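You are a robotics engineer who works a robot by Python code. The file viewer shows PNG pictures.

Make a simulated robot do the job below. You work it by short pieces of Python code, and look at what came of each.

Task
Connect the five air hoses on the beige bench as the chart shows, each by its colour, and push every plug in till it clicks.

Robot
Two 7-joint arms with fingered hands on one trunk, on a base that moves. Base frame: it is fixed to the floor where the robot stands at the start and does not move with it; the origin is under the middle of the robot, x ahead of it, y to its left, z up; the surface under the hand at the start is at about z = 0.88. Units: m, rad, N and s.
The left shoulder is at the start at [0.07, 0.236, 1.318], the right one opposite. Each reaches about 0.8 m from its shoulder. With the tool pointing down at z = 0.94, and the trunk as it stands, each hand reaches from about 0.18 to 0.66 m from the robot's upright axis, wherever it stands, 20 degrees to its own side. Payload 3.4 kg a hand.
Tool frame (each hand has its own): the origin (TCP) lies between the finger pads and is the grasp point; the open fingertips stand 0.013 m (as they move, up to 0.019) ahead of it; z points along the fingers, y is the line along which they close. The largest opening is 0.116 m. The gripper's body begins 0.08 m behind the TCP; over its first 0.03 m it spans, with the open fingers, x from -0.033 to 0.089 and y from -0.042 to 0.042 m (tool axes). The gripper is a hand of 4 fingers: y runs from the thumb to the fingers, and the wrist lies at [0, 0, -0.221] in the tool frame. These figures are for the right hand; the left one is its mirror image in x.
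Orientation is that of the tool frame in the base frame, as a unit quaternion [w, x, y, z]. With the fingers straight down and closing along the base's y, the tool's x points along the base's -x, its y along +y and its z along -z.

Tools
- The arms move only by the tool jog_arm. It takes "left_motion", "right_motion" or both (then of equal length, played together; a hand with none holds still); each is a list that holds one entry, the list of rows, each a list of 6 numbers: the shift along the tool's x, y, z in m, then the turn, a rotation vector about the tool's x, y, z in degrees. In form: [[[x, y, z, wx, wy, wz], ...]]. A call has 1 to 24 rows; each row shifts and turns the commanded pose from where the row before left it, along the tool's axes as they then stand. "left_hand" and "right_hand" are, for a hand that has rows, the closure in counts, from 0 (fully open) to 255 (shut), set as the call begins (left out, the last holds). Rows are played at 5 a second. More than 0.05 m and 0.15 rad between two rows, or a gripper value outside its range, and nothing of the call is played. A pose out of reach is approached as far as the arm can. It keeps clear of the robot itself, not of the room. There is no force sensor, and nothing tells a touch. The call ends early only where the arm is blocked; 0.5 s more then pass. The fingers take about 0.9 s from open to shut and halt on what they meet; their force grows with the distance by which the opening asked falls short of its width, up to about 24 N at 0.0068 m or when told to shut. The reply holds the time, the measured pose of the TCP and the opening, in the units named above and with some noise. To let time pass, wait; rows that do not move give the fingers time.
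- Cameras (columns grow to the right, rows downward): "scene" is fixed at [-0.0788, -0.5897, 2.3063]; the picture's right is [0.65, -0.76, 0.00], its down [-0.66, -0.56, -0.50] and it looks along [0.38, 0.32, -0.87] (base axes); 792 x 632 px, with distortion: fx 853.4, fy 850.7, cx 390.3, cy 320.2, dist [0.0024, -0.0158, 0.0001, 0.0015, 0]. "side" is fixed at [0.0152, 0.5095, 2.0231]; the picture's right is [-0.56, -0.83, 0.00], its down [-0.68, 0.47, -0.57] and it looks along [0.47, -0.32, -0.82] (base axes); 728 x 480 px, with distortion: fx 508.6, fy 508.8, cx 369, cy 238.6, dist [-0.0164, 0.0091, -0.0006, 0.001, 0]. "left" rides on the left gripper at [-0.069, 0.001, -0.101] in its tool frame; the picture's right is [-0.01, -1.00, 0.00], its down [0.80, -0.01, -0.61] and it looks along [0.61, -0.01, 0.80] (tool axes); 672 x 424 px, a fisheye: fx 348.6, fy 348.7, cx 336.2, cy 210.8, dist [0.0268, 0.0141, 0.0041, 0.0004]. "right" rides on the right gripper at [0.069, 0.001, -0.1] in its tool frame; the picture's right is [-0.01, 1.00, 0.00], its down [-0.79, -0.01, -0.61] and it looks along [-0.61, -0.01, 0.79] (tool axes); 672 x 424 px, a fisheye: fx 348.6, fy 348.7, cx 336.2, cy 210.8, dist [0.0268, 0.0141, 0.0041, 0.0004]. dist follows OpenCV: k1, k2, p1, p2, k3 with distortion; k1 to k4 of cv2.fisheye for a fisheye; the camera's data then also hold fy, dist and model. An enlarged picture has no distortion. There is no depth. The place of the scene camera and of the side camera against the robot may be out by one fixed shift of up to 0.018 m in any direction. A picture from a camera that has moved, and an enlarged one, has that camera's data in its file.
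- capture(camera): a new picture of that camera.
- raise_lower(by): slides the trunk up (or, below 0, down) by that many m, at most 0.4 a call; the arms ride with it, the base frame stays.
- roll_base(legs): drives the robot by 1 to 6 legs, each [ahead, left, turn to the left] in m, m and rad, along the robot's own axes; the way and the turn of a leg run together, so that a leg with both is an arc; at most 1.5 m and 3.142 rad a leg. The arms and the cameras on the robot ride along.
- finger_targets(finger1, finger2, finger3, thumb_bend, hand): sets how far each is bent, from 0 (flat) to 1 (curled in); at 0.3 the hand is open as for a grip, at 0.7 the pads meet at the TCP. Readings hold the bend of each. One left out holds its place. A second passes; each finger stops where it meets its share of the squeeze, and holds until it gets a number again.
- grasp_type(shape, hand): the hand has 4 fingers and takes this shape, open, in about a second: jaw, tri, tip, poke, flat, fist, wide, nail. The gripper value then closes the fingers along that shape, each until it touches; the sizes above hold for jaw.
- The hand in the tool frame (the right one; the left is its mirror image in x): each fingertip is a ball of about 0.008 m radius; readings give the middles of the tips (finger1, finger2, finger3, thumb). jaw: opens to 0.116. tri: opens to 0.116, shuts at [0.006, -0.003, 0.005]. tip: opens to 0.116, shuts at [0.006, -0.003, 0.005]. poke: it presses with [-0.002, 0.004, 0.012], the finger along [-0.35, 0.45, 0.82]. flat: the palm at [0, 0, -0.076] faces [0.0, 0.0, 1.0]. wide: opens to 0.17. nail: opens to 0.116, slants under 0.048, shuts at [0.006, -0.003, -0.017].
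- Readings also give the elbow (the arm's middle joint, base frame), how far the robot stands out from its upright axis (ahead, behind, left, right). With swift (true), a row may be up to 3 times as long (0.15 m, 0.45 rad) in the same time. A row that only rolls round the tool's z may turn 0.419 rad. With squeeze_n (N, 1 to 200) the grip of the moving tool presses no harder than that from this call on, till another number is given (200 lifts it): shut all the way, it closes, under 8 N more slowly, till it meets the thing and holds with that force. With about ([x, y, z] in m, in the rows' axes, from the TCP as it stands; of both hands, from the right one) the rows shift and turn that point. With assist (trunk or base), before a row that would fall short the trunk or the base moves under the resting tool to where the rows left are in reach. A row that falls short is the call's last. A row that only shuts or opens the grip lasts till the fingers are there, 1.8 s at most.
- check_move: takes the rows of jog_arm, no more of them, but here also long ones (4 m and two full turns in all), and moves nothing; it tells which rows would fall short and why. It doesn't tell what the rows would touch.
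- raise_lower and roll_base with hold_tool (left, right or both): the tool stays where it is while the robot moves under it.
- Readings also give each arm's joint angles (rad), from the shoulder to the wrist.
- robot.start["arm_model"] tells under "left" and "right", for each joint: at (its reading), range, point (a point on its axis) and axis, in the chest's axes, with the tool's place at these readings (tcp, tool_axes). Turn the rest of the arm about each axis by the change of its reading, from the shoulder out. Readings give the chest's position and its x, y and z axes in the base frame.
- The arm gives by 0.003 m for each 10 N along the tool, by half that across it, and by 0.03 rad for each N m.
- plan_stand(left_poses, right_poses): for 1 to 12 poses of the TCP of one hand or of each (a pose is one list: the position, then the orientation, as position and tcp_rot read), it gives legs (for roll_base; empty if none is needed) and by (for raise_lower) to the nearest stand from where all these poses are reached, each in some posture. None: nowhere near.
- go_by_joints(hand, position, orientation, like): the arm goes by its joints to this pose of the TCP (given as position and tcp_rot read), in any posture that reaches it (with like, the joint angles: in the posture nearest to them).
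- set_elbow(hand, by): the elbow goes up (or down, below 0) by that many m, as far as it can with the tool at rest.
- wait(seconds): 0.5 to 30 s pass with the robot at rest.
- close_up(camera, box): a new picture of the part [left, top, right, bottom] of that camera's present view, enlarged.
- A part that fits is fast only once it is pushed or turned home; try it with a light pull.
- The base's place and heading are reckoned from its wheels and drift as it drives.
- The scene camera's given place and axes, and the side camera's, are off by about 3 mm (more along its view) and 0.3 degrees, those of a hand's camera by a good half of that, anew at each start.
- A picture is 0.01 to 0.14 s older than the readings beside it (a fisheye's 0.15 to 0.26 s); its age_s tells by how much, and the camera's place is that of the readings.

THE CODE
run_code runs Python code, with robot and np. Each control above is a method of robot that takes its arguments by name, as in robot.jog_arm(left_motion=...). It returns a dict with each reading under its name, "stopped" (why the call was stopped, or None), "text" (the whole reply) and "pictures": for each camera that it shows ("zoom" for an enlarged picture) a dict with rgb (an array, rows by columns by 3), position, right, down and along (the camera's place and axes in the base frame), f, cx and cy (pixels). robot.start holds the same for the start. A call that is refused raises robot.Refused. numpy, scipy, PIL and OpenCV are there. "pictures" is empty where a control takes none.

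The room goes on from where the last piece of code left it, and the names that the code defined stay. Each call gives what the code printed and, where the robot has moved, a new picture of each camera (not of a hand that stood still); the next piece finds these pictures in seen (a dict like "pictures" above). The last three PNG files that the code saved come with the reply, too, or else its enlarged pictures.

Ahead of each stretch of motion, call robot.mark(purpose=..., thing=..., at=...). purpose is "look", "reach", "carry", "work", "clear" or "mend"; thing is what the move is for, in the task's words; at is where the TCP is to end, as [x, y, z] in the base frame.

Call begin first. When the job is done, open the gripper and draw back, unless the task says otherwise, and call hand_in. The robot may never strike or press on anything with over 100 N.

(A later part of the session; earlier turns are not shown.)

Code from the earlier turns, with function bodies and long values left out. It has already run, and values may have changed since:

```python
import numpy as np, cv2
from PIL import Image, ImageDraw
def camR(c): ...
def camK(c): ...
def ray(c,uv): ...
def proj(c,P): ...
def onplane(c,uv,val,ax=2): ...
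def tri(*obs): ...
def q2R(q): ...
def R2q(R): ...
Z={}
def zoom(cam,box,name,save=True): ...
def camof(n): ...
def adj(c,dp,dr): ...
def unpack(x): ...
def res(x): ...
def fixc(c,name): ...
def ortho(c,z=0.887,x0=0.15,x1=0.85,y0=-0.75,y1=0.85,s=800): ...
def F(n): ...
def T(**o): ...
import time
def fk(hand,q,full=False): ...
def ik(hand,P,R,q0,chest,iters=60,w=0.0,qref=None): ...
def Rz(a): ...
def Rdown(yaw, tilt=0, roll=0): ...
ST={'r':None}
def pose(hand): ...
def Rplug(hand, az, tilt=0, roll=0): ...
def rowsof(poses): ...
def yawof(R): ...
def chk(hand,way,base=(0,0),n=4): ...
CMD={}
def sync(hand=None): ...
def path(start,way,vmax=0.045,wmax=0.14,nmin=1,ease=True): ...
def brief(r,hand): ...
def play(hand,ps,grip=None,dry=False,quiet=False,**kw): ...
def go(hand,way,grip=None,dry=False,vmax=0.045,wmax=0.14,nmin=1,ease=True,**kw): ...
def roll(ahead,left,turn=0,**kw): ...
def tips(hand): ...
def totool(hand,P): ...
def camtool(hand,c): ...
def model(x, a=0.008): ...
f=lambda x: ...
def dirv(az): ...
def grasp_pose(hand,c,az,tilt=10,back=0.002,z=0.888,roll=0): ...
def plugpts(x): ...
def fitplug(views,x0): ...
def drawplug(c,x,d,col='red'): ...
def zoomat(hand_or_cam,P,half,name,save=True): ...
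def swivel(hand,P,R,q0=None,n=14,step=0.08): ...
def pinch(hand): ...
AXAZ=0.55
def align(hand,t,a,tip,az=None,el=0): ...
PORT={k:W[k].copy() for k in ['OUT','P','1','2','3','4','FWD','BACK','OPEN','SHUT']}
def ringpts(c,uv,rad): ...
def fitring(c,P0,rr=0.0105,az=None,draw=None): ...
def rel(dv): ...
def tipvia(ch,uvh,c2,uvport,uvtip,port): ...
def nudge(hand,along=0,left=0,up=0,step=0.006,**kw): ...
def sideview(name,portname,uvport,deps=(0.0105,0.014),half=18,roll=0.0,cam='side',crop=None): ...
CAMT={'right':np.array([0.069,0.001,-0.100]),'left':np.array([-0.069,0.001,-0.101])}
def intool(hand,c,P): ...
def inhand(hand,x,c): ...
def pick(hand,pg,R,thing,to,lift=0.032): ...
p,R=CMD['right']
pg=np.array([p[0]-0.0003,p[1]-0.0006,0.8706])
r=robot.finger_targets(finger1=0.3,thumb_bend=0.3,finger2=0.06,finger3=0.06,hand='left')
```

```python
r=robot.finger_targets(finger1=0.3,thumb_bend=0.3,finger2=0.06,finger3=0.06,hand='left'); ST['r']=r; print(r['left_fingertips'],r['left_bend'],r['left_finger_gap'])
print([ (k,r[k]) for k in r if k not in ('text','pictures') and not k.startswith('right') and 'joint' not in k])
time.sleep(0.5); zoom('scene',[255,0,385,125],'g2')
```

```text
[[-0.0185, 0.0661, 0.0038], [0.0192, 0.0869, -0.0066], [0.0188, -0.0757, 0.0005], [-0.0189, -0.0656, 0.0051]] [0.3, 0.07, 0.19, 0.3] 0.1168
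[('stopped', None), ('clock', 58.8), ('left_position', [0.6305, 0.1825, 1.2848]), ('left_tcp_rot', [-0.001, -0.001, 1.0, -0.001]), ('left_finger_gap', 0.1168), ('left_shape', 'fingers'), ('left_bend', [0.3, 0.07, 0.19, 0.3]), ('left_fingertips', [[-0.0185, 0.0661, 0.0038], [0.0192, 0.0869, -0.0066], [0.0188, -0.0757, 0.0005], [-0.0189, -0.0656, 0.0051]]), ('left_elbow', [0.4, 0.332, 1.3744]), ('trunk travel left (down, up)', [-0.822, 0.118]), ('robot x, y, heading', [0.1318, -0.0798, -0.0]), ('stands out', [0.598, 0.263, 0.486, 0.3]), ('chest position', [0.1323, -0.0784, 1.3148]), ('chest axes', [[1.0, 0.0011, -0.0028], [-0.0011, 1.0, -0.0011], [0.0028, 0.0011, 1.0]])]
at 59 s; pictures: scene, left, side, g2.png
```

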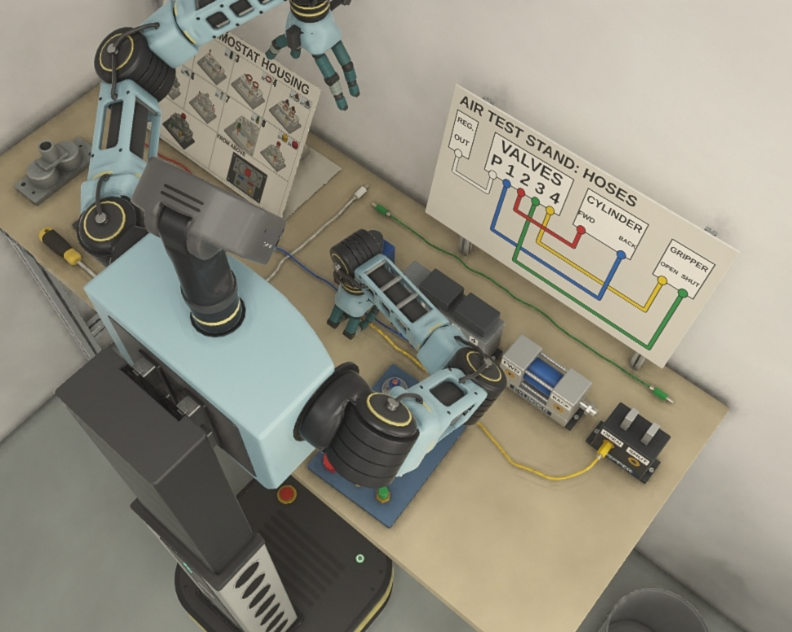

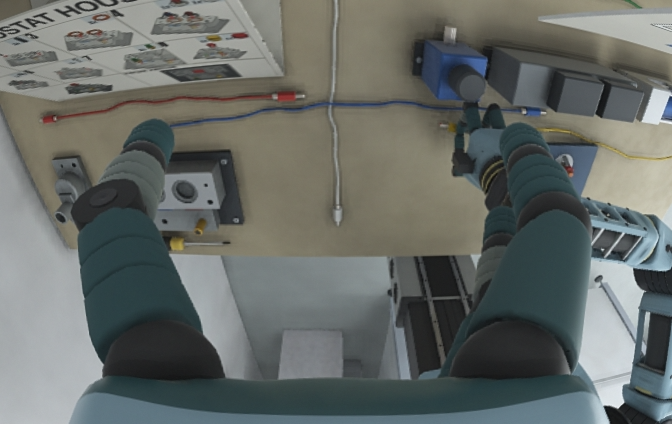

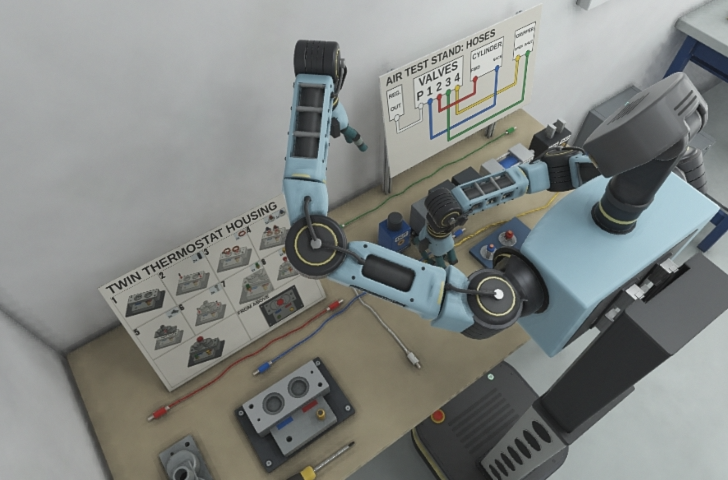

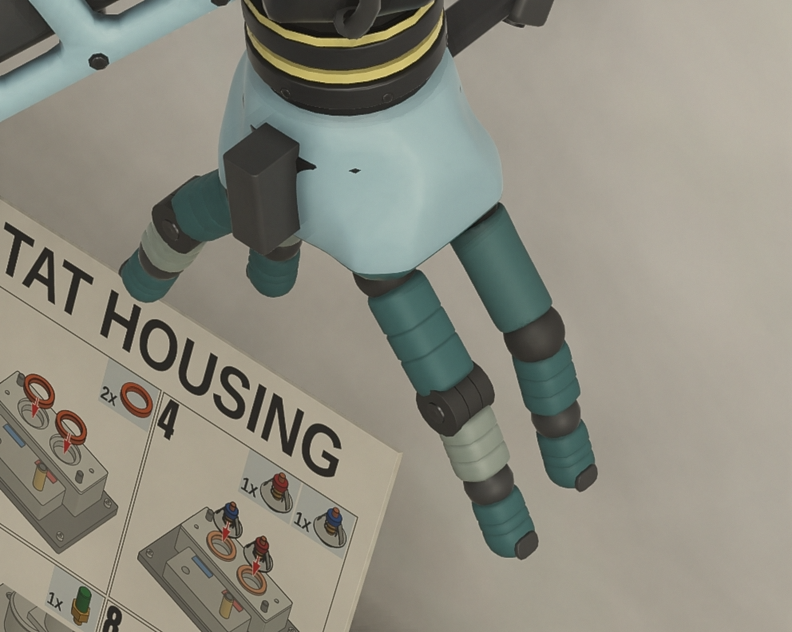

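```python
robot.mark(purpose='mend',thing='yellow hose, left plug',at=(pg+[0,-0.014,0]).tolist())
r=go('right',[(pg+[0,0,0.004],R)],vmax=0.012,ease=False)
r=robot.jog_arm(right_motion=[[[0,0,0,0,0,0]]],right_hand=207); ST['r']=r; brief(r,'right')
time.sleep(0.6); c=zoom('right',[255,190,415,350],'g3')
```

```text
right t 60.0 stopped None p [ 0.4898 -0.0252  0.8772] err mm [-1.1  0.4  2.6] rot err [ 0.08 -0.24 -0.18] gap 0.0001
   q [0.833, 0.112, -1.468, 1.497, -2.307, 1.518, 1.339] elbow [0.4041, -0.3162, 1.1331] chest [0.1325, -0.0789, 1.3147]
right t 61.0 stopped None p [ 0.4904 -0.0253  0.8735] err mm [-0.5  0.3 -1.1] rot err [-0.16 -0.16 -0.02] gap 0.0223
   q [0.829, 0.106, -1.473, 1.487, -2.311, 1.517, 1.337] elbow [0.4023, -0.3173, 1.1318] chest [0.1322, -0.0795, 1.3155]
at 61 s; pictures: scene, right, side, g3.png
```

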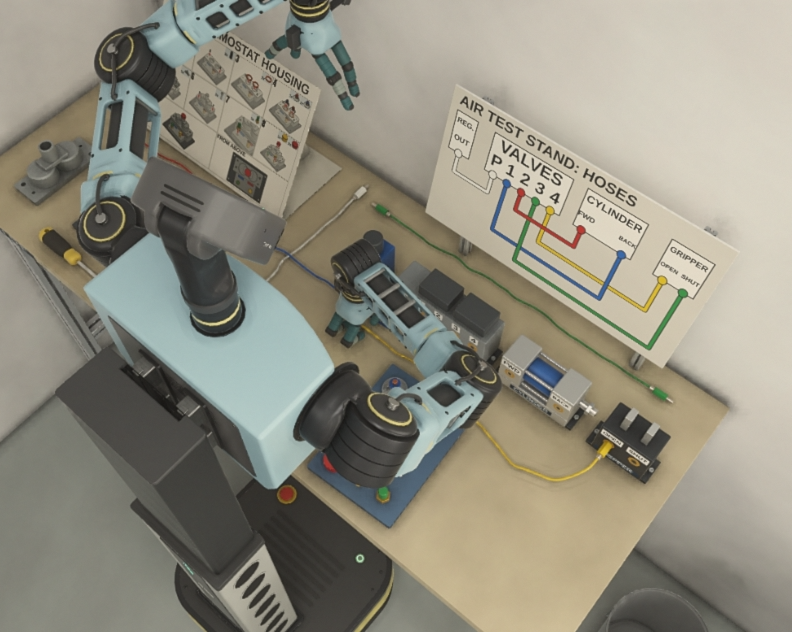

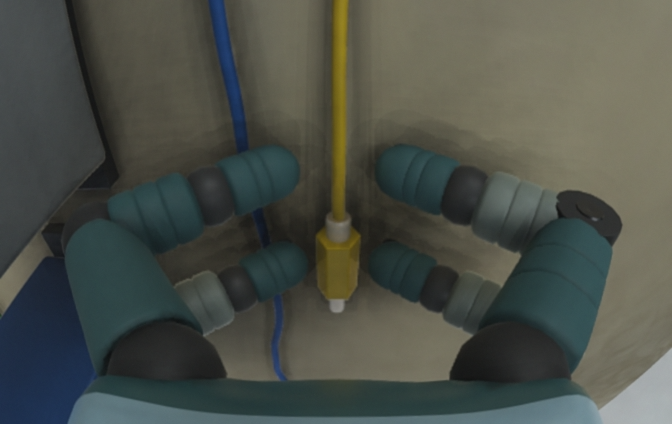

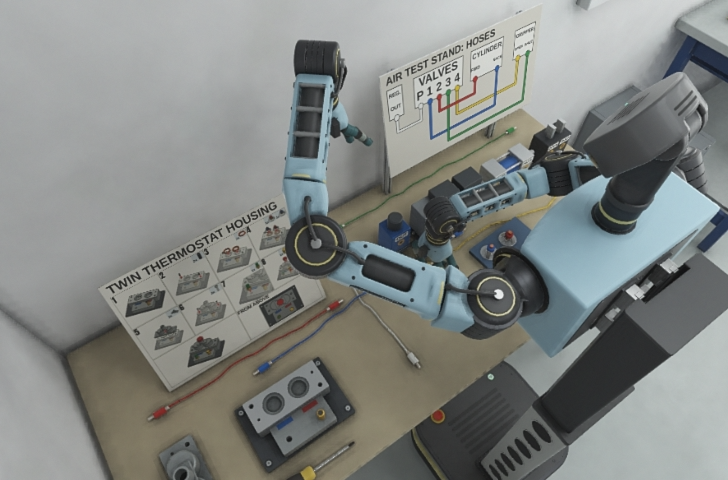

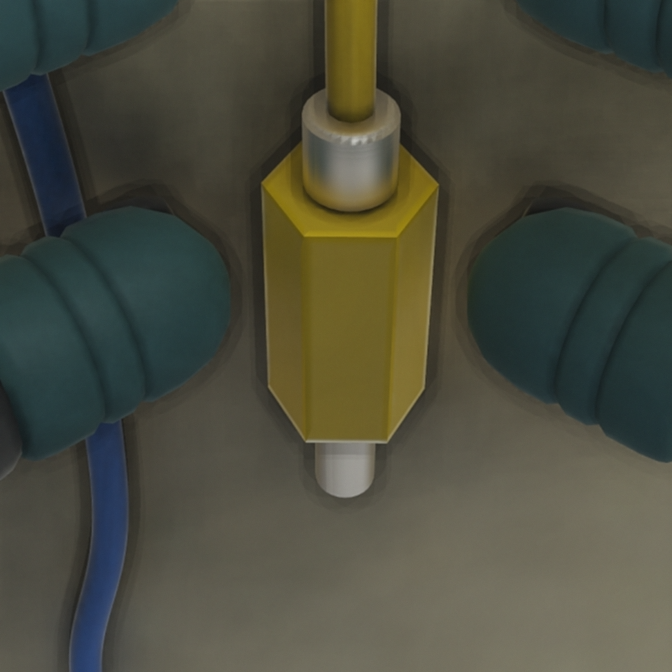

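```python
c=Z['g3']
xg=fitplug([(c,{'rl':(261,186),'rr':(439,186),'rtl':(303,236),'rtr':(397,237),'fl':(268,387),'ftl':(306,442),'ftr':(387,442),'fr':(425,387)})],np.array([0.49,-0.003,0.886,1.6,0,0]))
q=intool('right',c,xg[:3]); print(q, intool('right',c,plugpts(xg)['col']))
ctz=dict(c); Rr=pose('right')[1]
for uv in [(231,300),(468,300)]:
    o,d_=ray(c,uv); d_=d_@Rr; print('ball edge',CAMT['right']+d_*(-0.019-0.069)/d_[0])
```

```text
plug [ 0.4901 -0.0055  0.8865] ypr [90.6572  0.1502 -0.3473] res 2.0
[-0.0211  0.0005 -0.0127] [-0.0001  0.0009 -0.0127]
ball edge [-0.019  -0.0098 -0.0156]
ball edge [-0.019   0.0111 -0.0158]
at 61 s; pictures: none, as the robot has not moved
```

```python
p,R=CMD['right']; pb=p-0.016*dirv(91.0); pg=pb.copy(); pg[2]=0.8725
r=go('right',[(pb+[0,0,0.001],R),(pg,R)],vmax=0.008,ease=False)
r=robot.jog_arm(right_motion=[[[0,0,0,0,0,0]]],right_hand=255,squeeze_n=5); ST['r']=r; print('shut',r['right_fingertips'])
time.sleep(0.4); zoom('right',[255,200,415,360],'g2')
robot.mark(purpose='carry',thing='yellow hose, left plug to VALVES 4',at=[0.5,-0.235,0.927])
r=go('right',[(pg+[0,0,0.032],R)],vmax=0.008,ease=False); print(r['right_fingertips'])
time.sleep(0.5); zoom('right',[255,200,415,360],'g3'); zoom('left',[430,95,510,175],'g4')
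```

```text
right t 62.0 stopped None p [ 0.4901 -0.0414  0.8716] err mm [-1.1  0.2 -0.9] rot err [-0.16 -0.16 -0.02] gap 0.0224
   q [0.827, 0.162, -1.471, 1.536, -2.309, 1.513, 1.332] elbow [0.4012, -0.3305, 1.1296] chest [0.1323, -0.0797, 1.3156]
shut [[0.0186, 0.0076, -0.0167], [-0.0187, 0.0074, -0.0156], [-0.0186, -0.0081, -0.0161], [0.0187, -0.006, -0.016]]
right t 64.7 stopped None p [ 0.49   -0.0424  0.9032] err mm [-1.2 -0.8 -1.3] rot err [-0.16 -0.16 -0.02] gap 0.0001
   q [0.862, 0.18, -1.44, 1.621, -2.272, 1.588, 1.36] elbow [0.4123, -0.3383, 1.1391] chest [0.1323, -0.0795, 1.3155]
[[0.0184, 0.0083, -0.0166], [-0.0187, 0.0074, -0.0156], [-0.0195, -0.0068, -0.0162], [0.0187, -0.0057, -0.017]]
at 65 s; pictures: scene, right, side, g2.png, g3.png, g4.png
```

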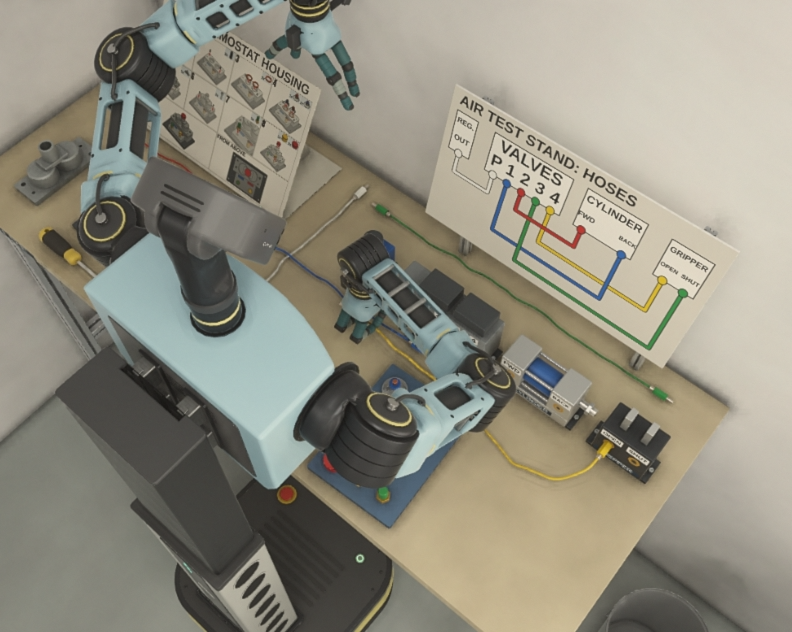

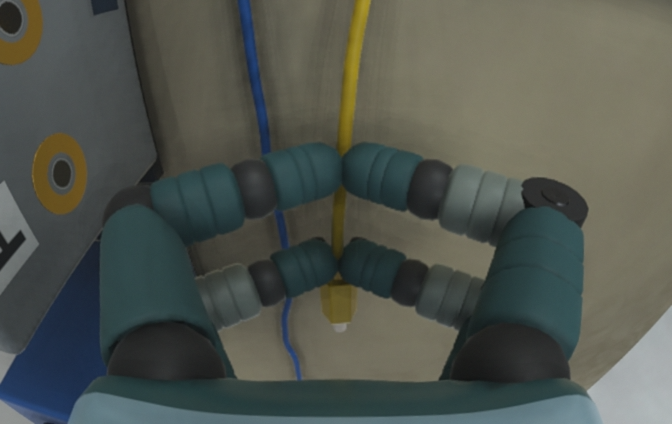

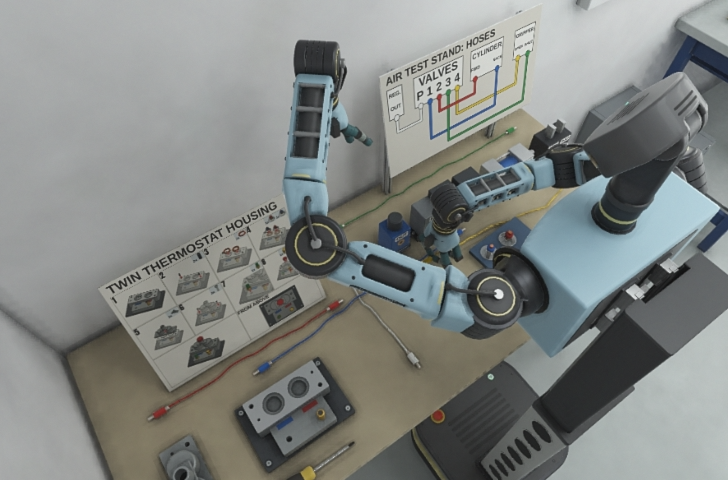

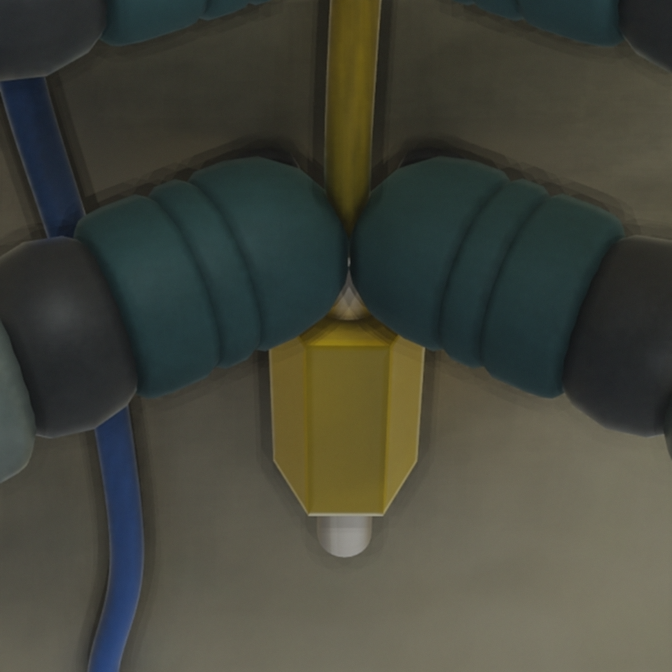

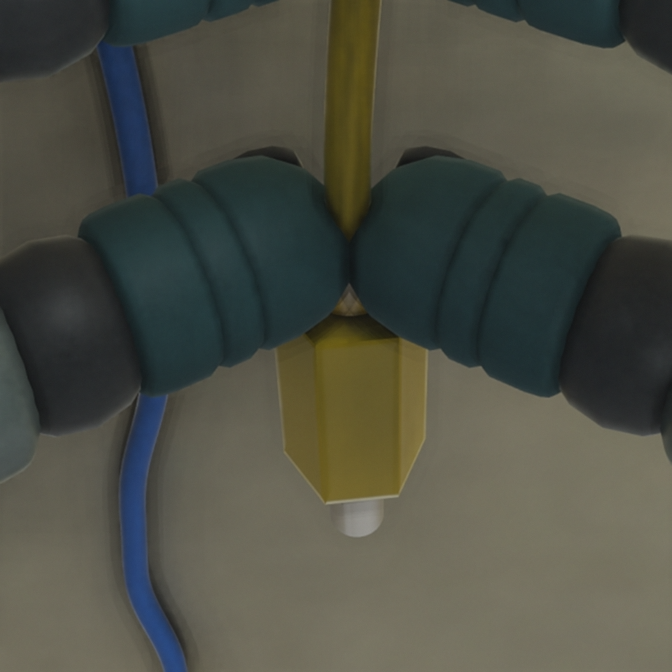

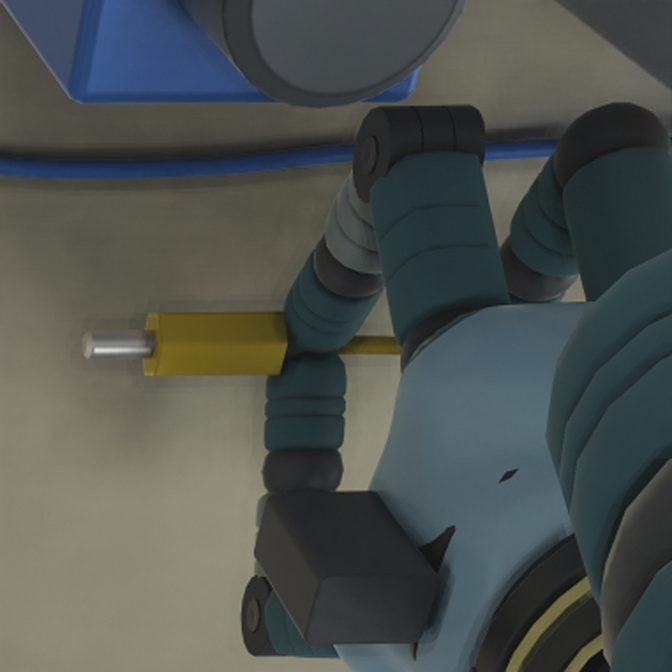

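```python
c=Z['g3']
x4=fitplug([(c,{'rtl':(316,340),'rtr':(396,337),'fl':(284,450),'ftl':(326,503),'ftr':(399,496),'fr':(425,438)})],np.array([0.49,-0.003,0.915,1.6,0,0]))
t_,a_=inhand('right',x4,c); print(t_,a_,intool('right',c,x4[:3]))
im=Image.fromarray(c['rgb']); drawplug(c,x4,ImageDraw.Draw(im)); im.save('a.png')
c2=Z['g4']; im=Image.fromarray(c2['rgb']); drawplug(c2,x4,ImageDraw.Draw(im)); im.save('b.png')
```

```text
plug [ 0.4885 -0.0037  0.9142] ypr [92.7704  2.3935 -4.8751] res 2.0
[-0.0664  0.0015 -0.0103] [-0.9991  0.0173  0.0388] [-0.0395  0.001  -0.0113]
at 65 s; pictures: a.png, b.png
```

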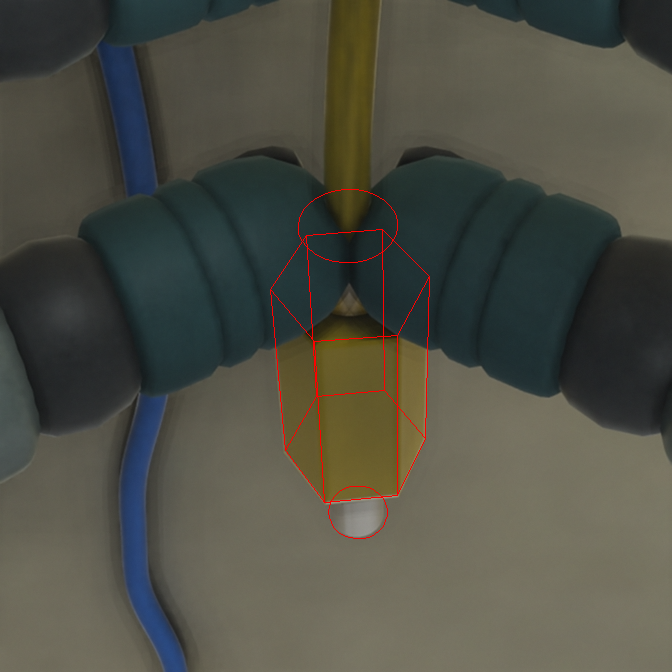

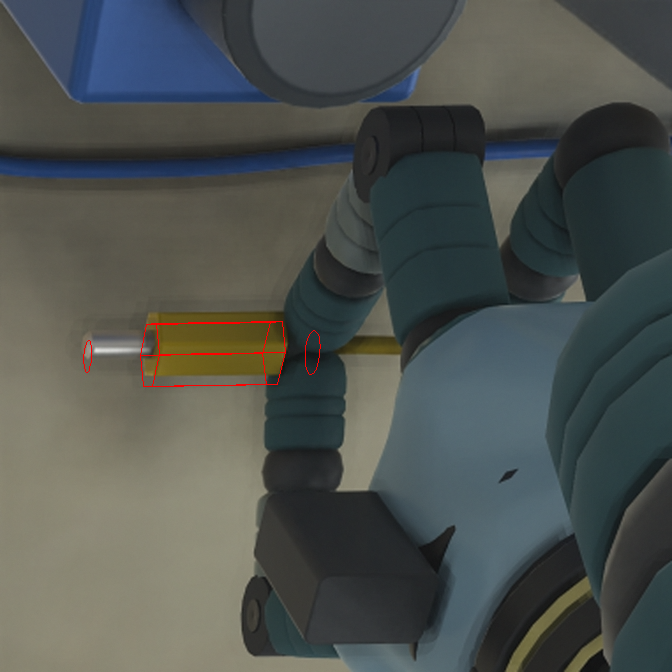

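```python
PORT['4']=np.array([0.5663,-0.2333,0.9385])
pp,RR=align('right',t_,a_,PORT['4']-0.012*dirv(AXAZ))
way=[([0.487,-0.085,1.01],Rplug('right',78)),([0.48,-0.19,1.06],Rplug('right',32)),([0.483,-0.235,0.99],Rplug('right',2,2)),(pp,RR)]
print(pp)
if 'every' in go('right',way,dry=True,wmax=0.12,vmax=0.035):
    r=go('right',way,wmax=0.12,vmax=0.035); print(r['right_fingertips'])
    time.sleep(0.7); zoom('right',[255,230,415,390],'g3'); zoomat('scene',PORT['4'],28,'g4'); zoomat('side',PORT['4'],18,'g5')
```

```text
[ 0.4883 -0.2344  0.9256]
18 rows: every row is in reach
right t 68.9 stopped None p [ 0.488  -0.2351  0.9249] err mm [-0.3 -0.7 -0.7] rot err [-0.25  0.05  0.44] gap 0.0001
   q [0.768, 0.864, -1.292, 2.115, -2.22, 1.515, 2.766] elbow [0.3442, -0.5084, 1.177] chest [0.1329, -0.0795, 1.3146]
[[0.0184, 0.0083, -0.0166], [-0.0188, 0.0072, -0.0173], [-0.0182, -0.0069, -0.0172], [0.0186, -0.006, -0.0161]]
at 69 s; pictures: scene, right, side, g3.png, g4.png, g5.png
```

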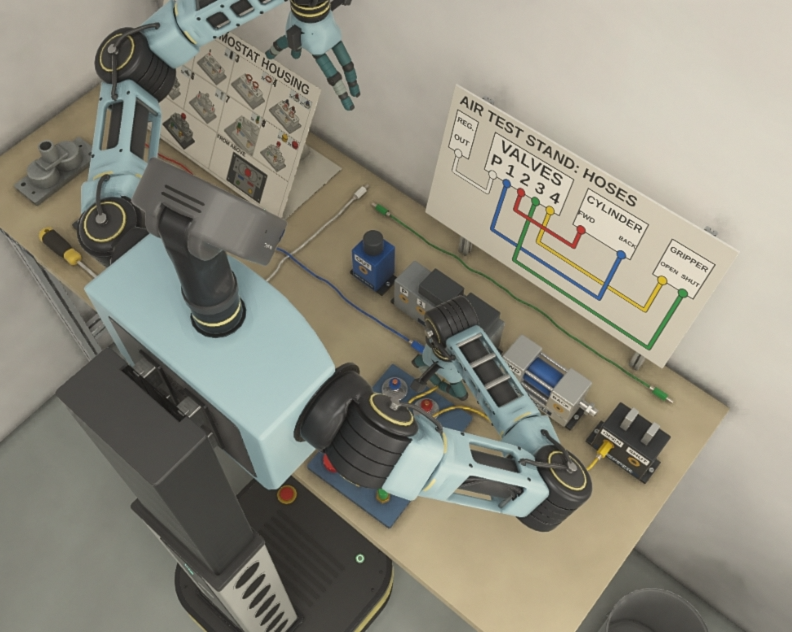

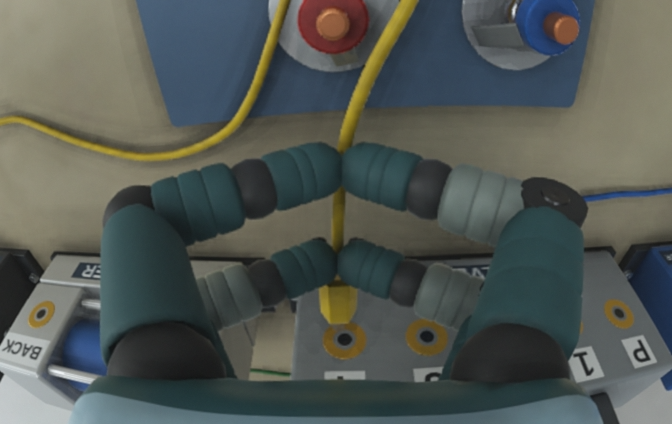

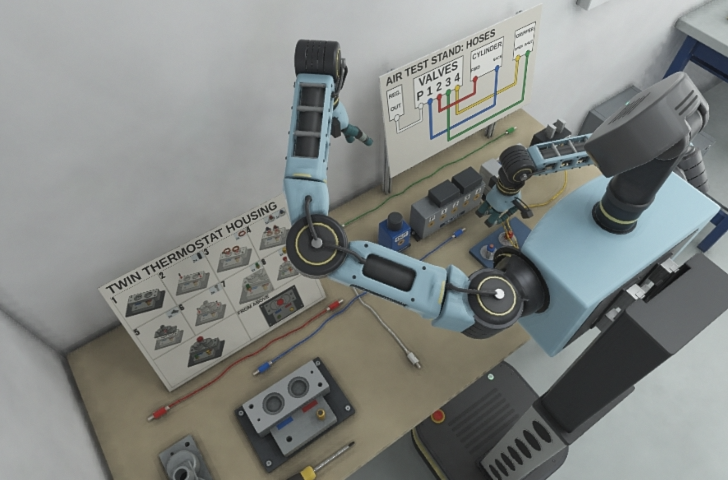

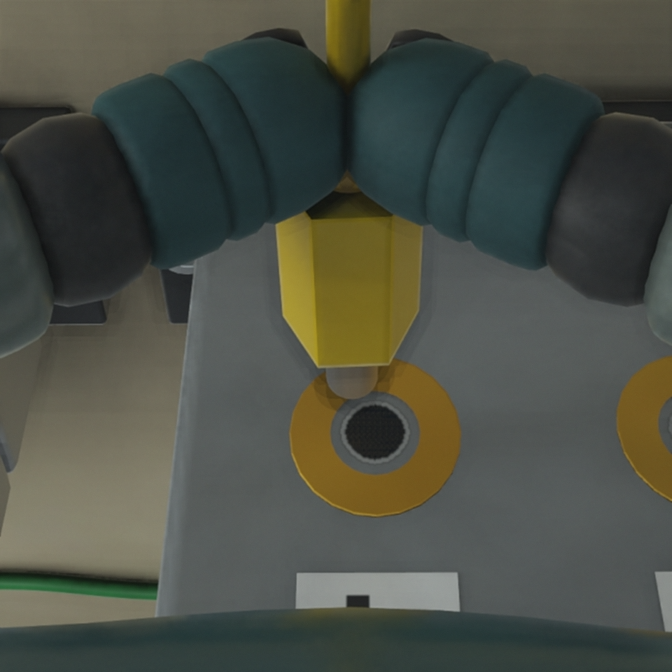

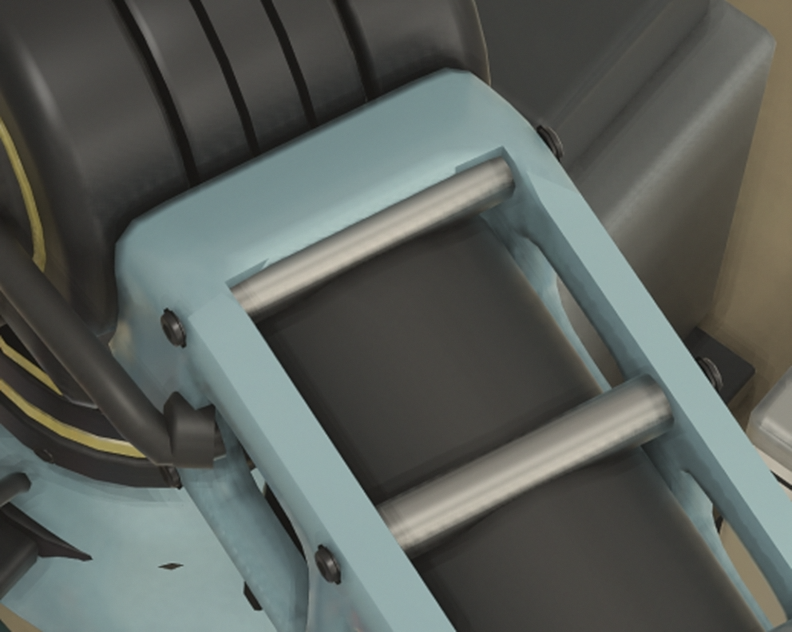

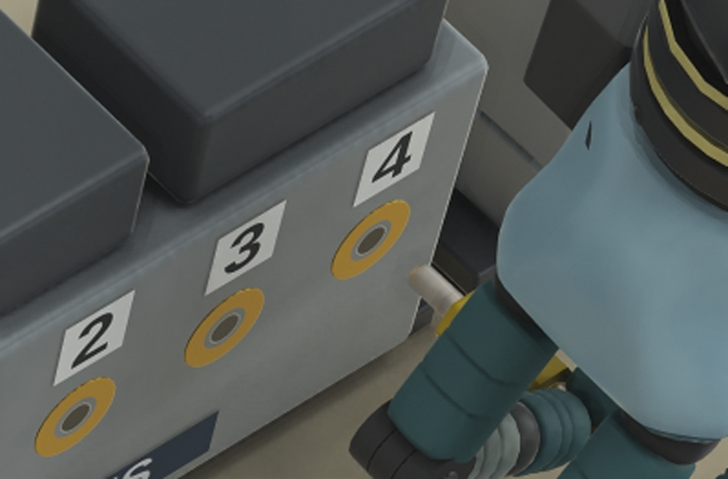

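```python
c=Z['g3']; im=Image.fromarray(c['rgb']); d=ImageDraw.Draw(im)
port=fitring(c,onplane(c,(375,433),0.5663,0),draw=d)
p_,R_=pose('right'); x0=np.r_[p_+R_@(t_-0.027*a_),0,0,0]
x5=fitplug([(c,{'rtl':(312,218),'rtr':(393,217),'fl':(282,314),'ftl':(318,366),'ftr':(389,365),'fr':(419,311)})],x0); drawplug(c,x5,d); im.save('a.png')
print('hand only',rel(plugpts(x5)['tip']-port), inhand('right',x5,c))
tp=tipvia(c,(351.5,374),fixc(Z['g5'],'side'),(370,240),(416,275),port)
zoom('scene',[375,360,495,450],'g6')
```

```text
ring [ 0.5657 -0.2331  0.9385] inl 77 / 77 uv [374.4089 432.014 ]
plug [ 0.5266 -0.2357  0.9395] ypr [-0.2466  1.7148 -1.5119] res 0.8
hand only [-12.1  -2.6   0.2] (array([-0.0656,  0.0007, -0.0105]), array([-0.9977, -0.0041,  0.0679]))
tip-port (along,left,up) mm [-11.7  -2.5  -1. ] [0.0003, 0.0003]
at 69 s; pictures: a.png, g6.png
```

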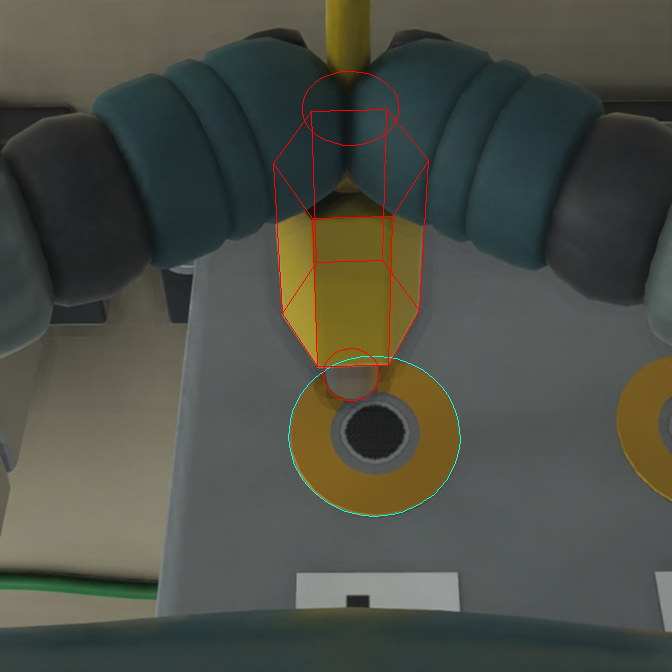

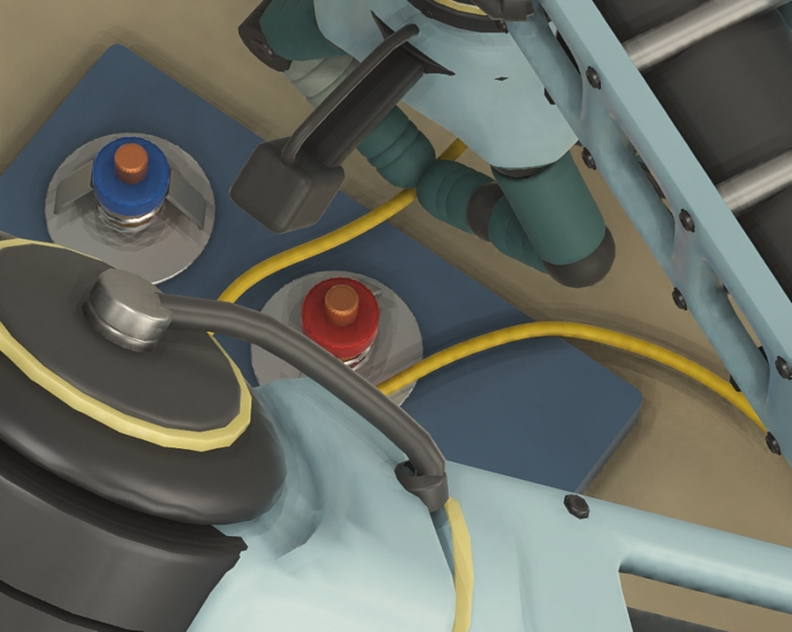

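```python
r=nudge('right',9.5,2.5,0.7)
c=zoom('right',[255,230,415,390],'g3'); zoomat('side',PORT['4'],18,'g5')
```

```text
right t 69.8 stopped None p [ 0.498  -0.2335  0.9264] err mm [ 0.2 -1.7  0.1] rot err [-0.25  0.05  0.44] gap 0.0001
   q [0.782, 0.841, -1.285, 2.079, -2.21, 1.52, 2.749] elbow [0.3449, -0.5022, 1.1763] chest [0.1331, -0.0794, 1.3146]
   tips [[0.0184, 0.0083, -0.0166], [-0.0188, 0.0072, -0.0173], [-0.0182, -0.0069, -0.0172], [0.0186, -0.006, -0.0161]]
at 70 s; pictures: scene, right, side, g3.png, g5.png
```

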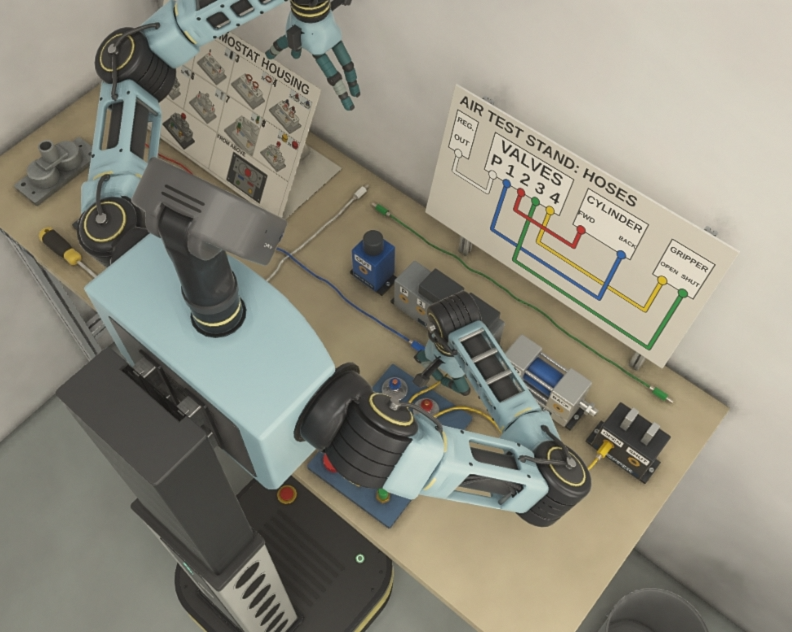

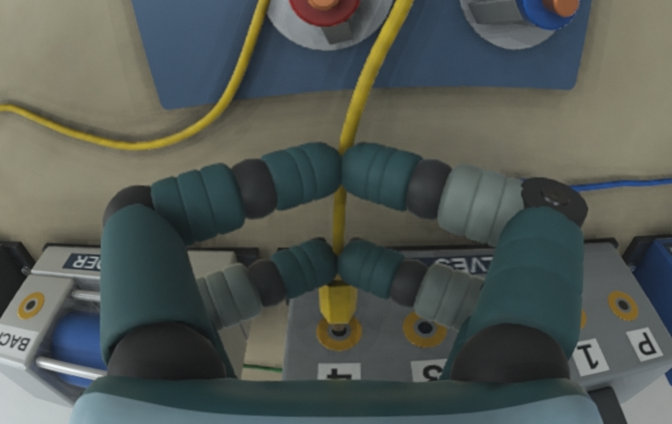

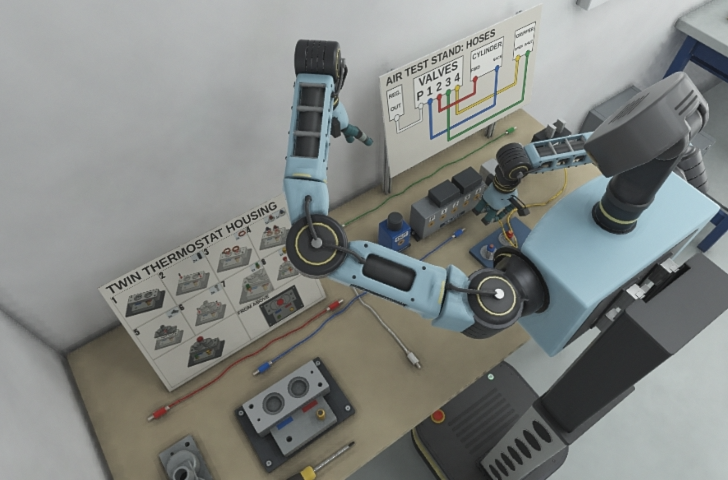

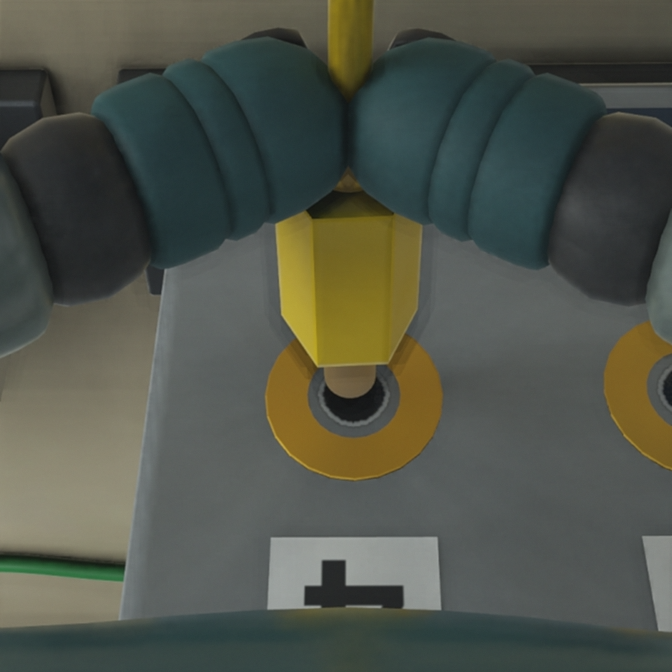

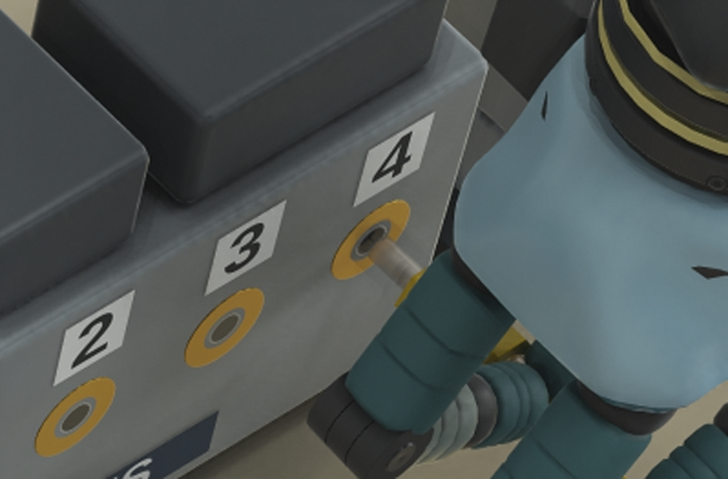

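```python
c=Z['g3']; port=fitring(c,onplane(c,(353,395),0.5657,0))
tp=tipvia(c,(350,373),fixc(Z['g5'],'side'),(370,240),(379,248),port)
e=rel(tp-port)
robot.mark(purpose='work',thing='push yellow plug into VALVES 4',at=(CMD['right'][0]+0.017*dirv(AXAZ)).tolist())
if np.hypot(e[1],e[2])<1.3:
    r=nudge('right',-e[0]+9,-e[1],-e[2]*0.7,step=0.003)
    c=zoom('right',[255,230,415,390],'g3'); sideview('g5','4',(370,240),deps=(0.009,0.014))
```

```text
ring [ 0.5671 -0.2323  0.9387] inl 69 / 74 uv [353.2319 394.4876]
tip-port (along,left,up) mm [-2.3 -0.5 -1.1] [0.0003, 0.0003]
right t 71.3 stopped None p [ 0.5067 -0.2316  0.9274] err mm [-2.4 -0.4  0.3] rot err [-0.36  0.05  0.44] gap 0.0001
   q [0.794, 0.822, -1.278, 2.042, -2.197, 1.52, 2.728] elbow [0.3505, -0.4969, 1.1766] chest [0.1319, -0.0796, 1.3142]
   tips [[0.0184, 0.0083, -0.0166], [-0.0188, 0.0072, -0.0173], [-0.0182, -0.0069, -0.0172], [0.0186, -0.006, -0.0161]]
at 71 s; pictures: scene, right, side, g3.png, g5.png
```

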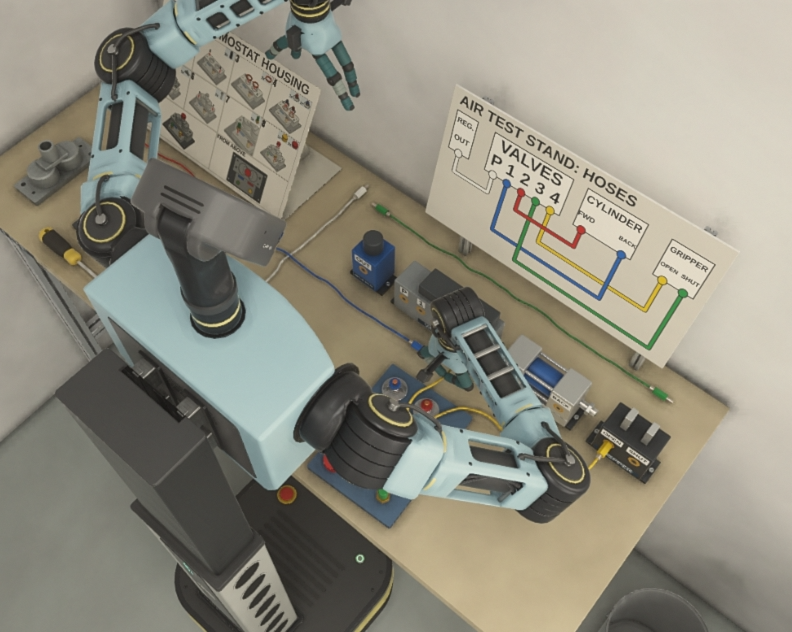

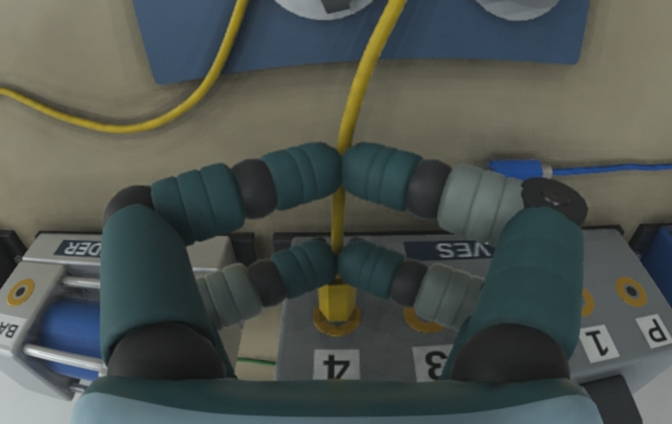

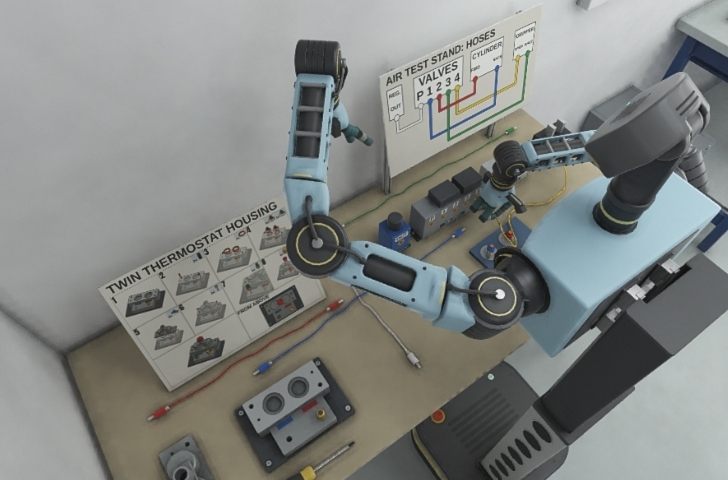

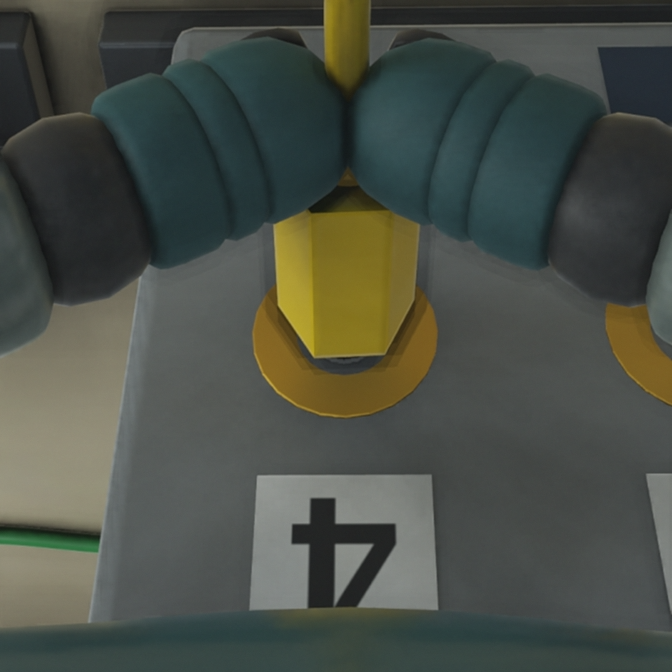

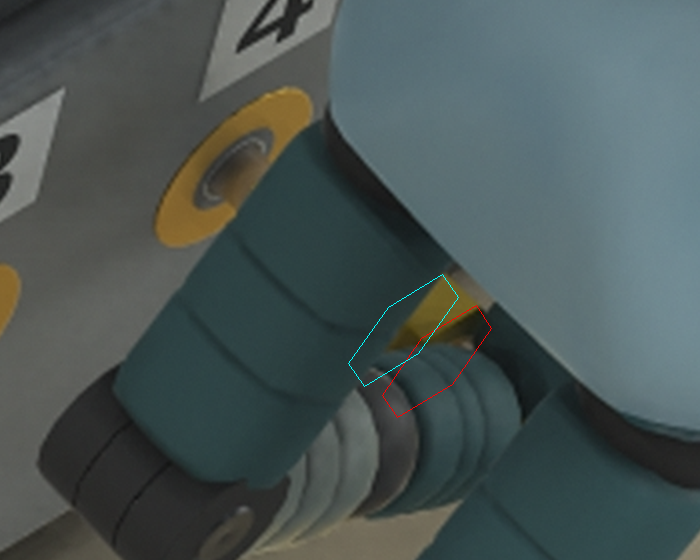

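```python
r=nudge('right',10,0,0,step=0.0025,grip=255,squeeze_n=10)
c=zoom('right',[255,230,415,390],'g3'); sideview('g5','4',(370,240),deps=(0.009,0.014))
```

```text
right t 72.5 stopped None p [ 0.5113 -0.2312  0.9272] err mm [-7.8 -0.1  0.1] rot err [-0.36  0.05  0.44] gap 0.0001
   q [0.801, 0.808, -1.274, 2.012, -2.19, 1.518, 2.71] elbow [0.3564, -0.4928, 1.1779] chest [0.1271, -0.0807, 1.316]
   tips [[0.0184, 0.0083, -0.0166], [-0.0188, 0.0066, -0.016], [-0.0198, -0.0067, -0.0172], [0.0192, -0.0046, -0.0164]]
at 72 s; pictures: scene, right, side, g3.png, g5.png
```

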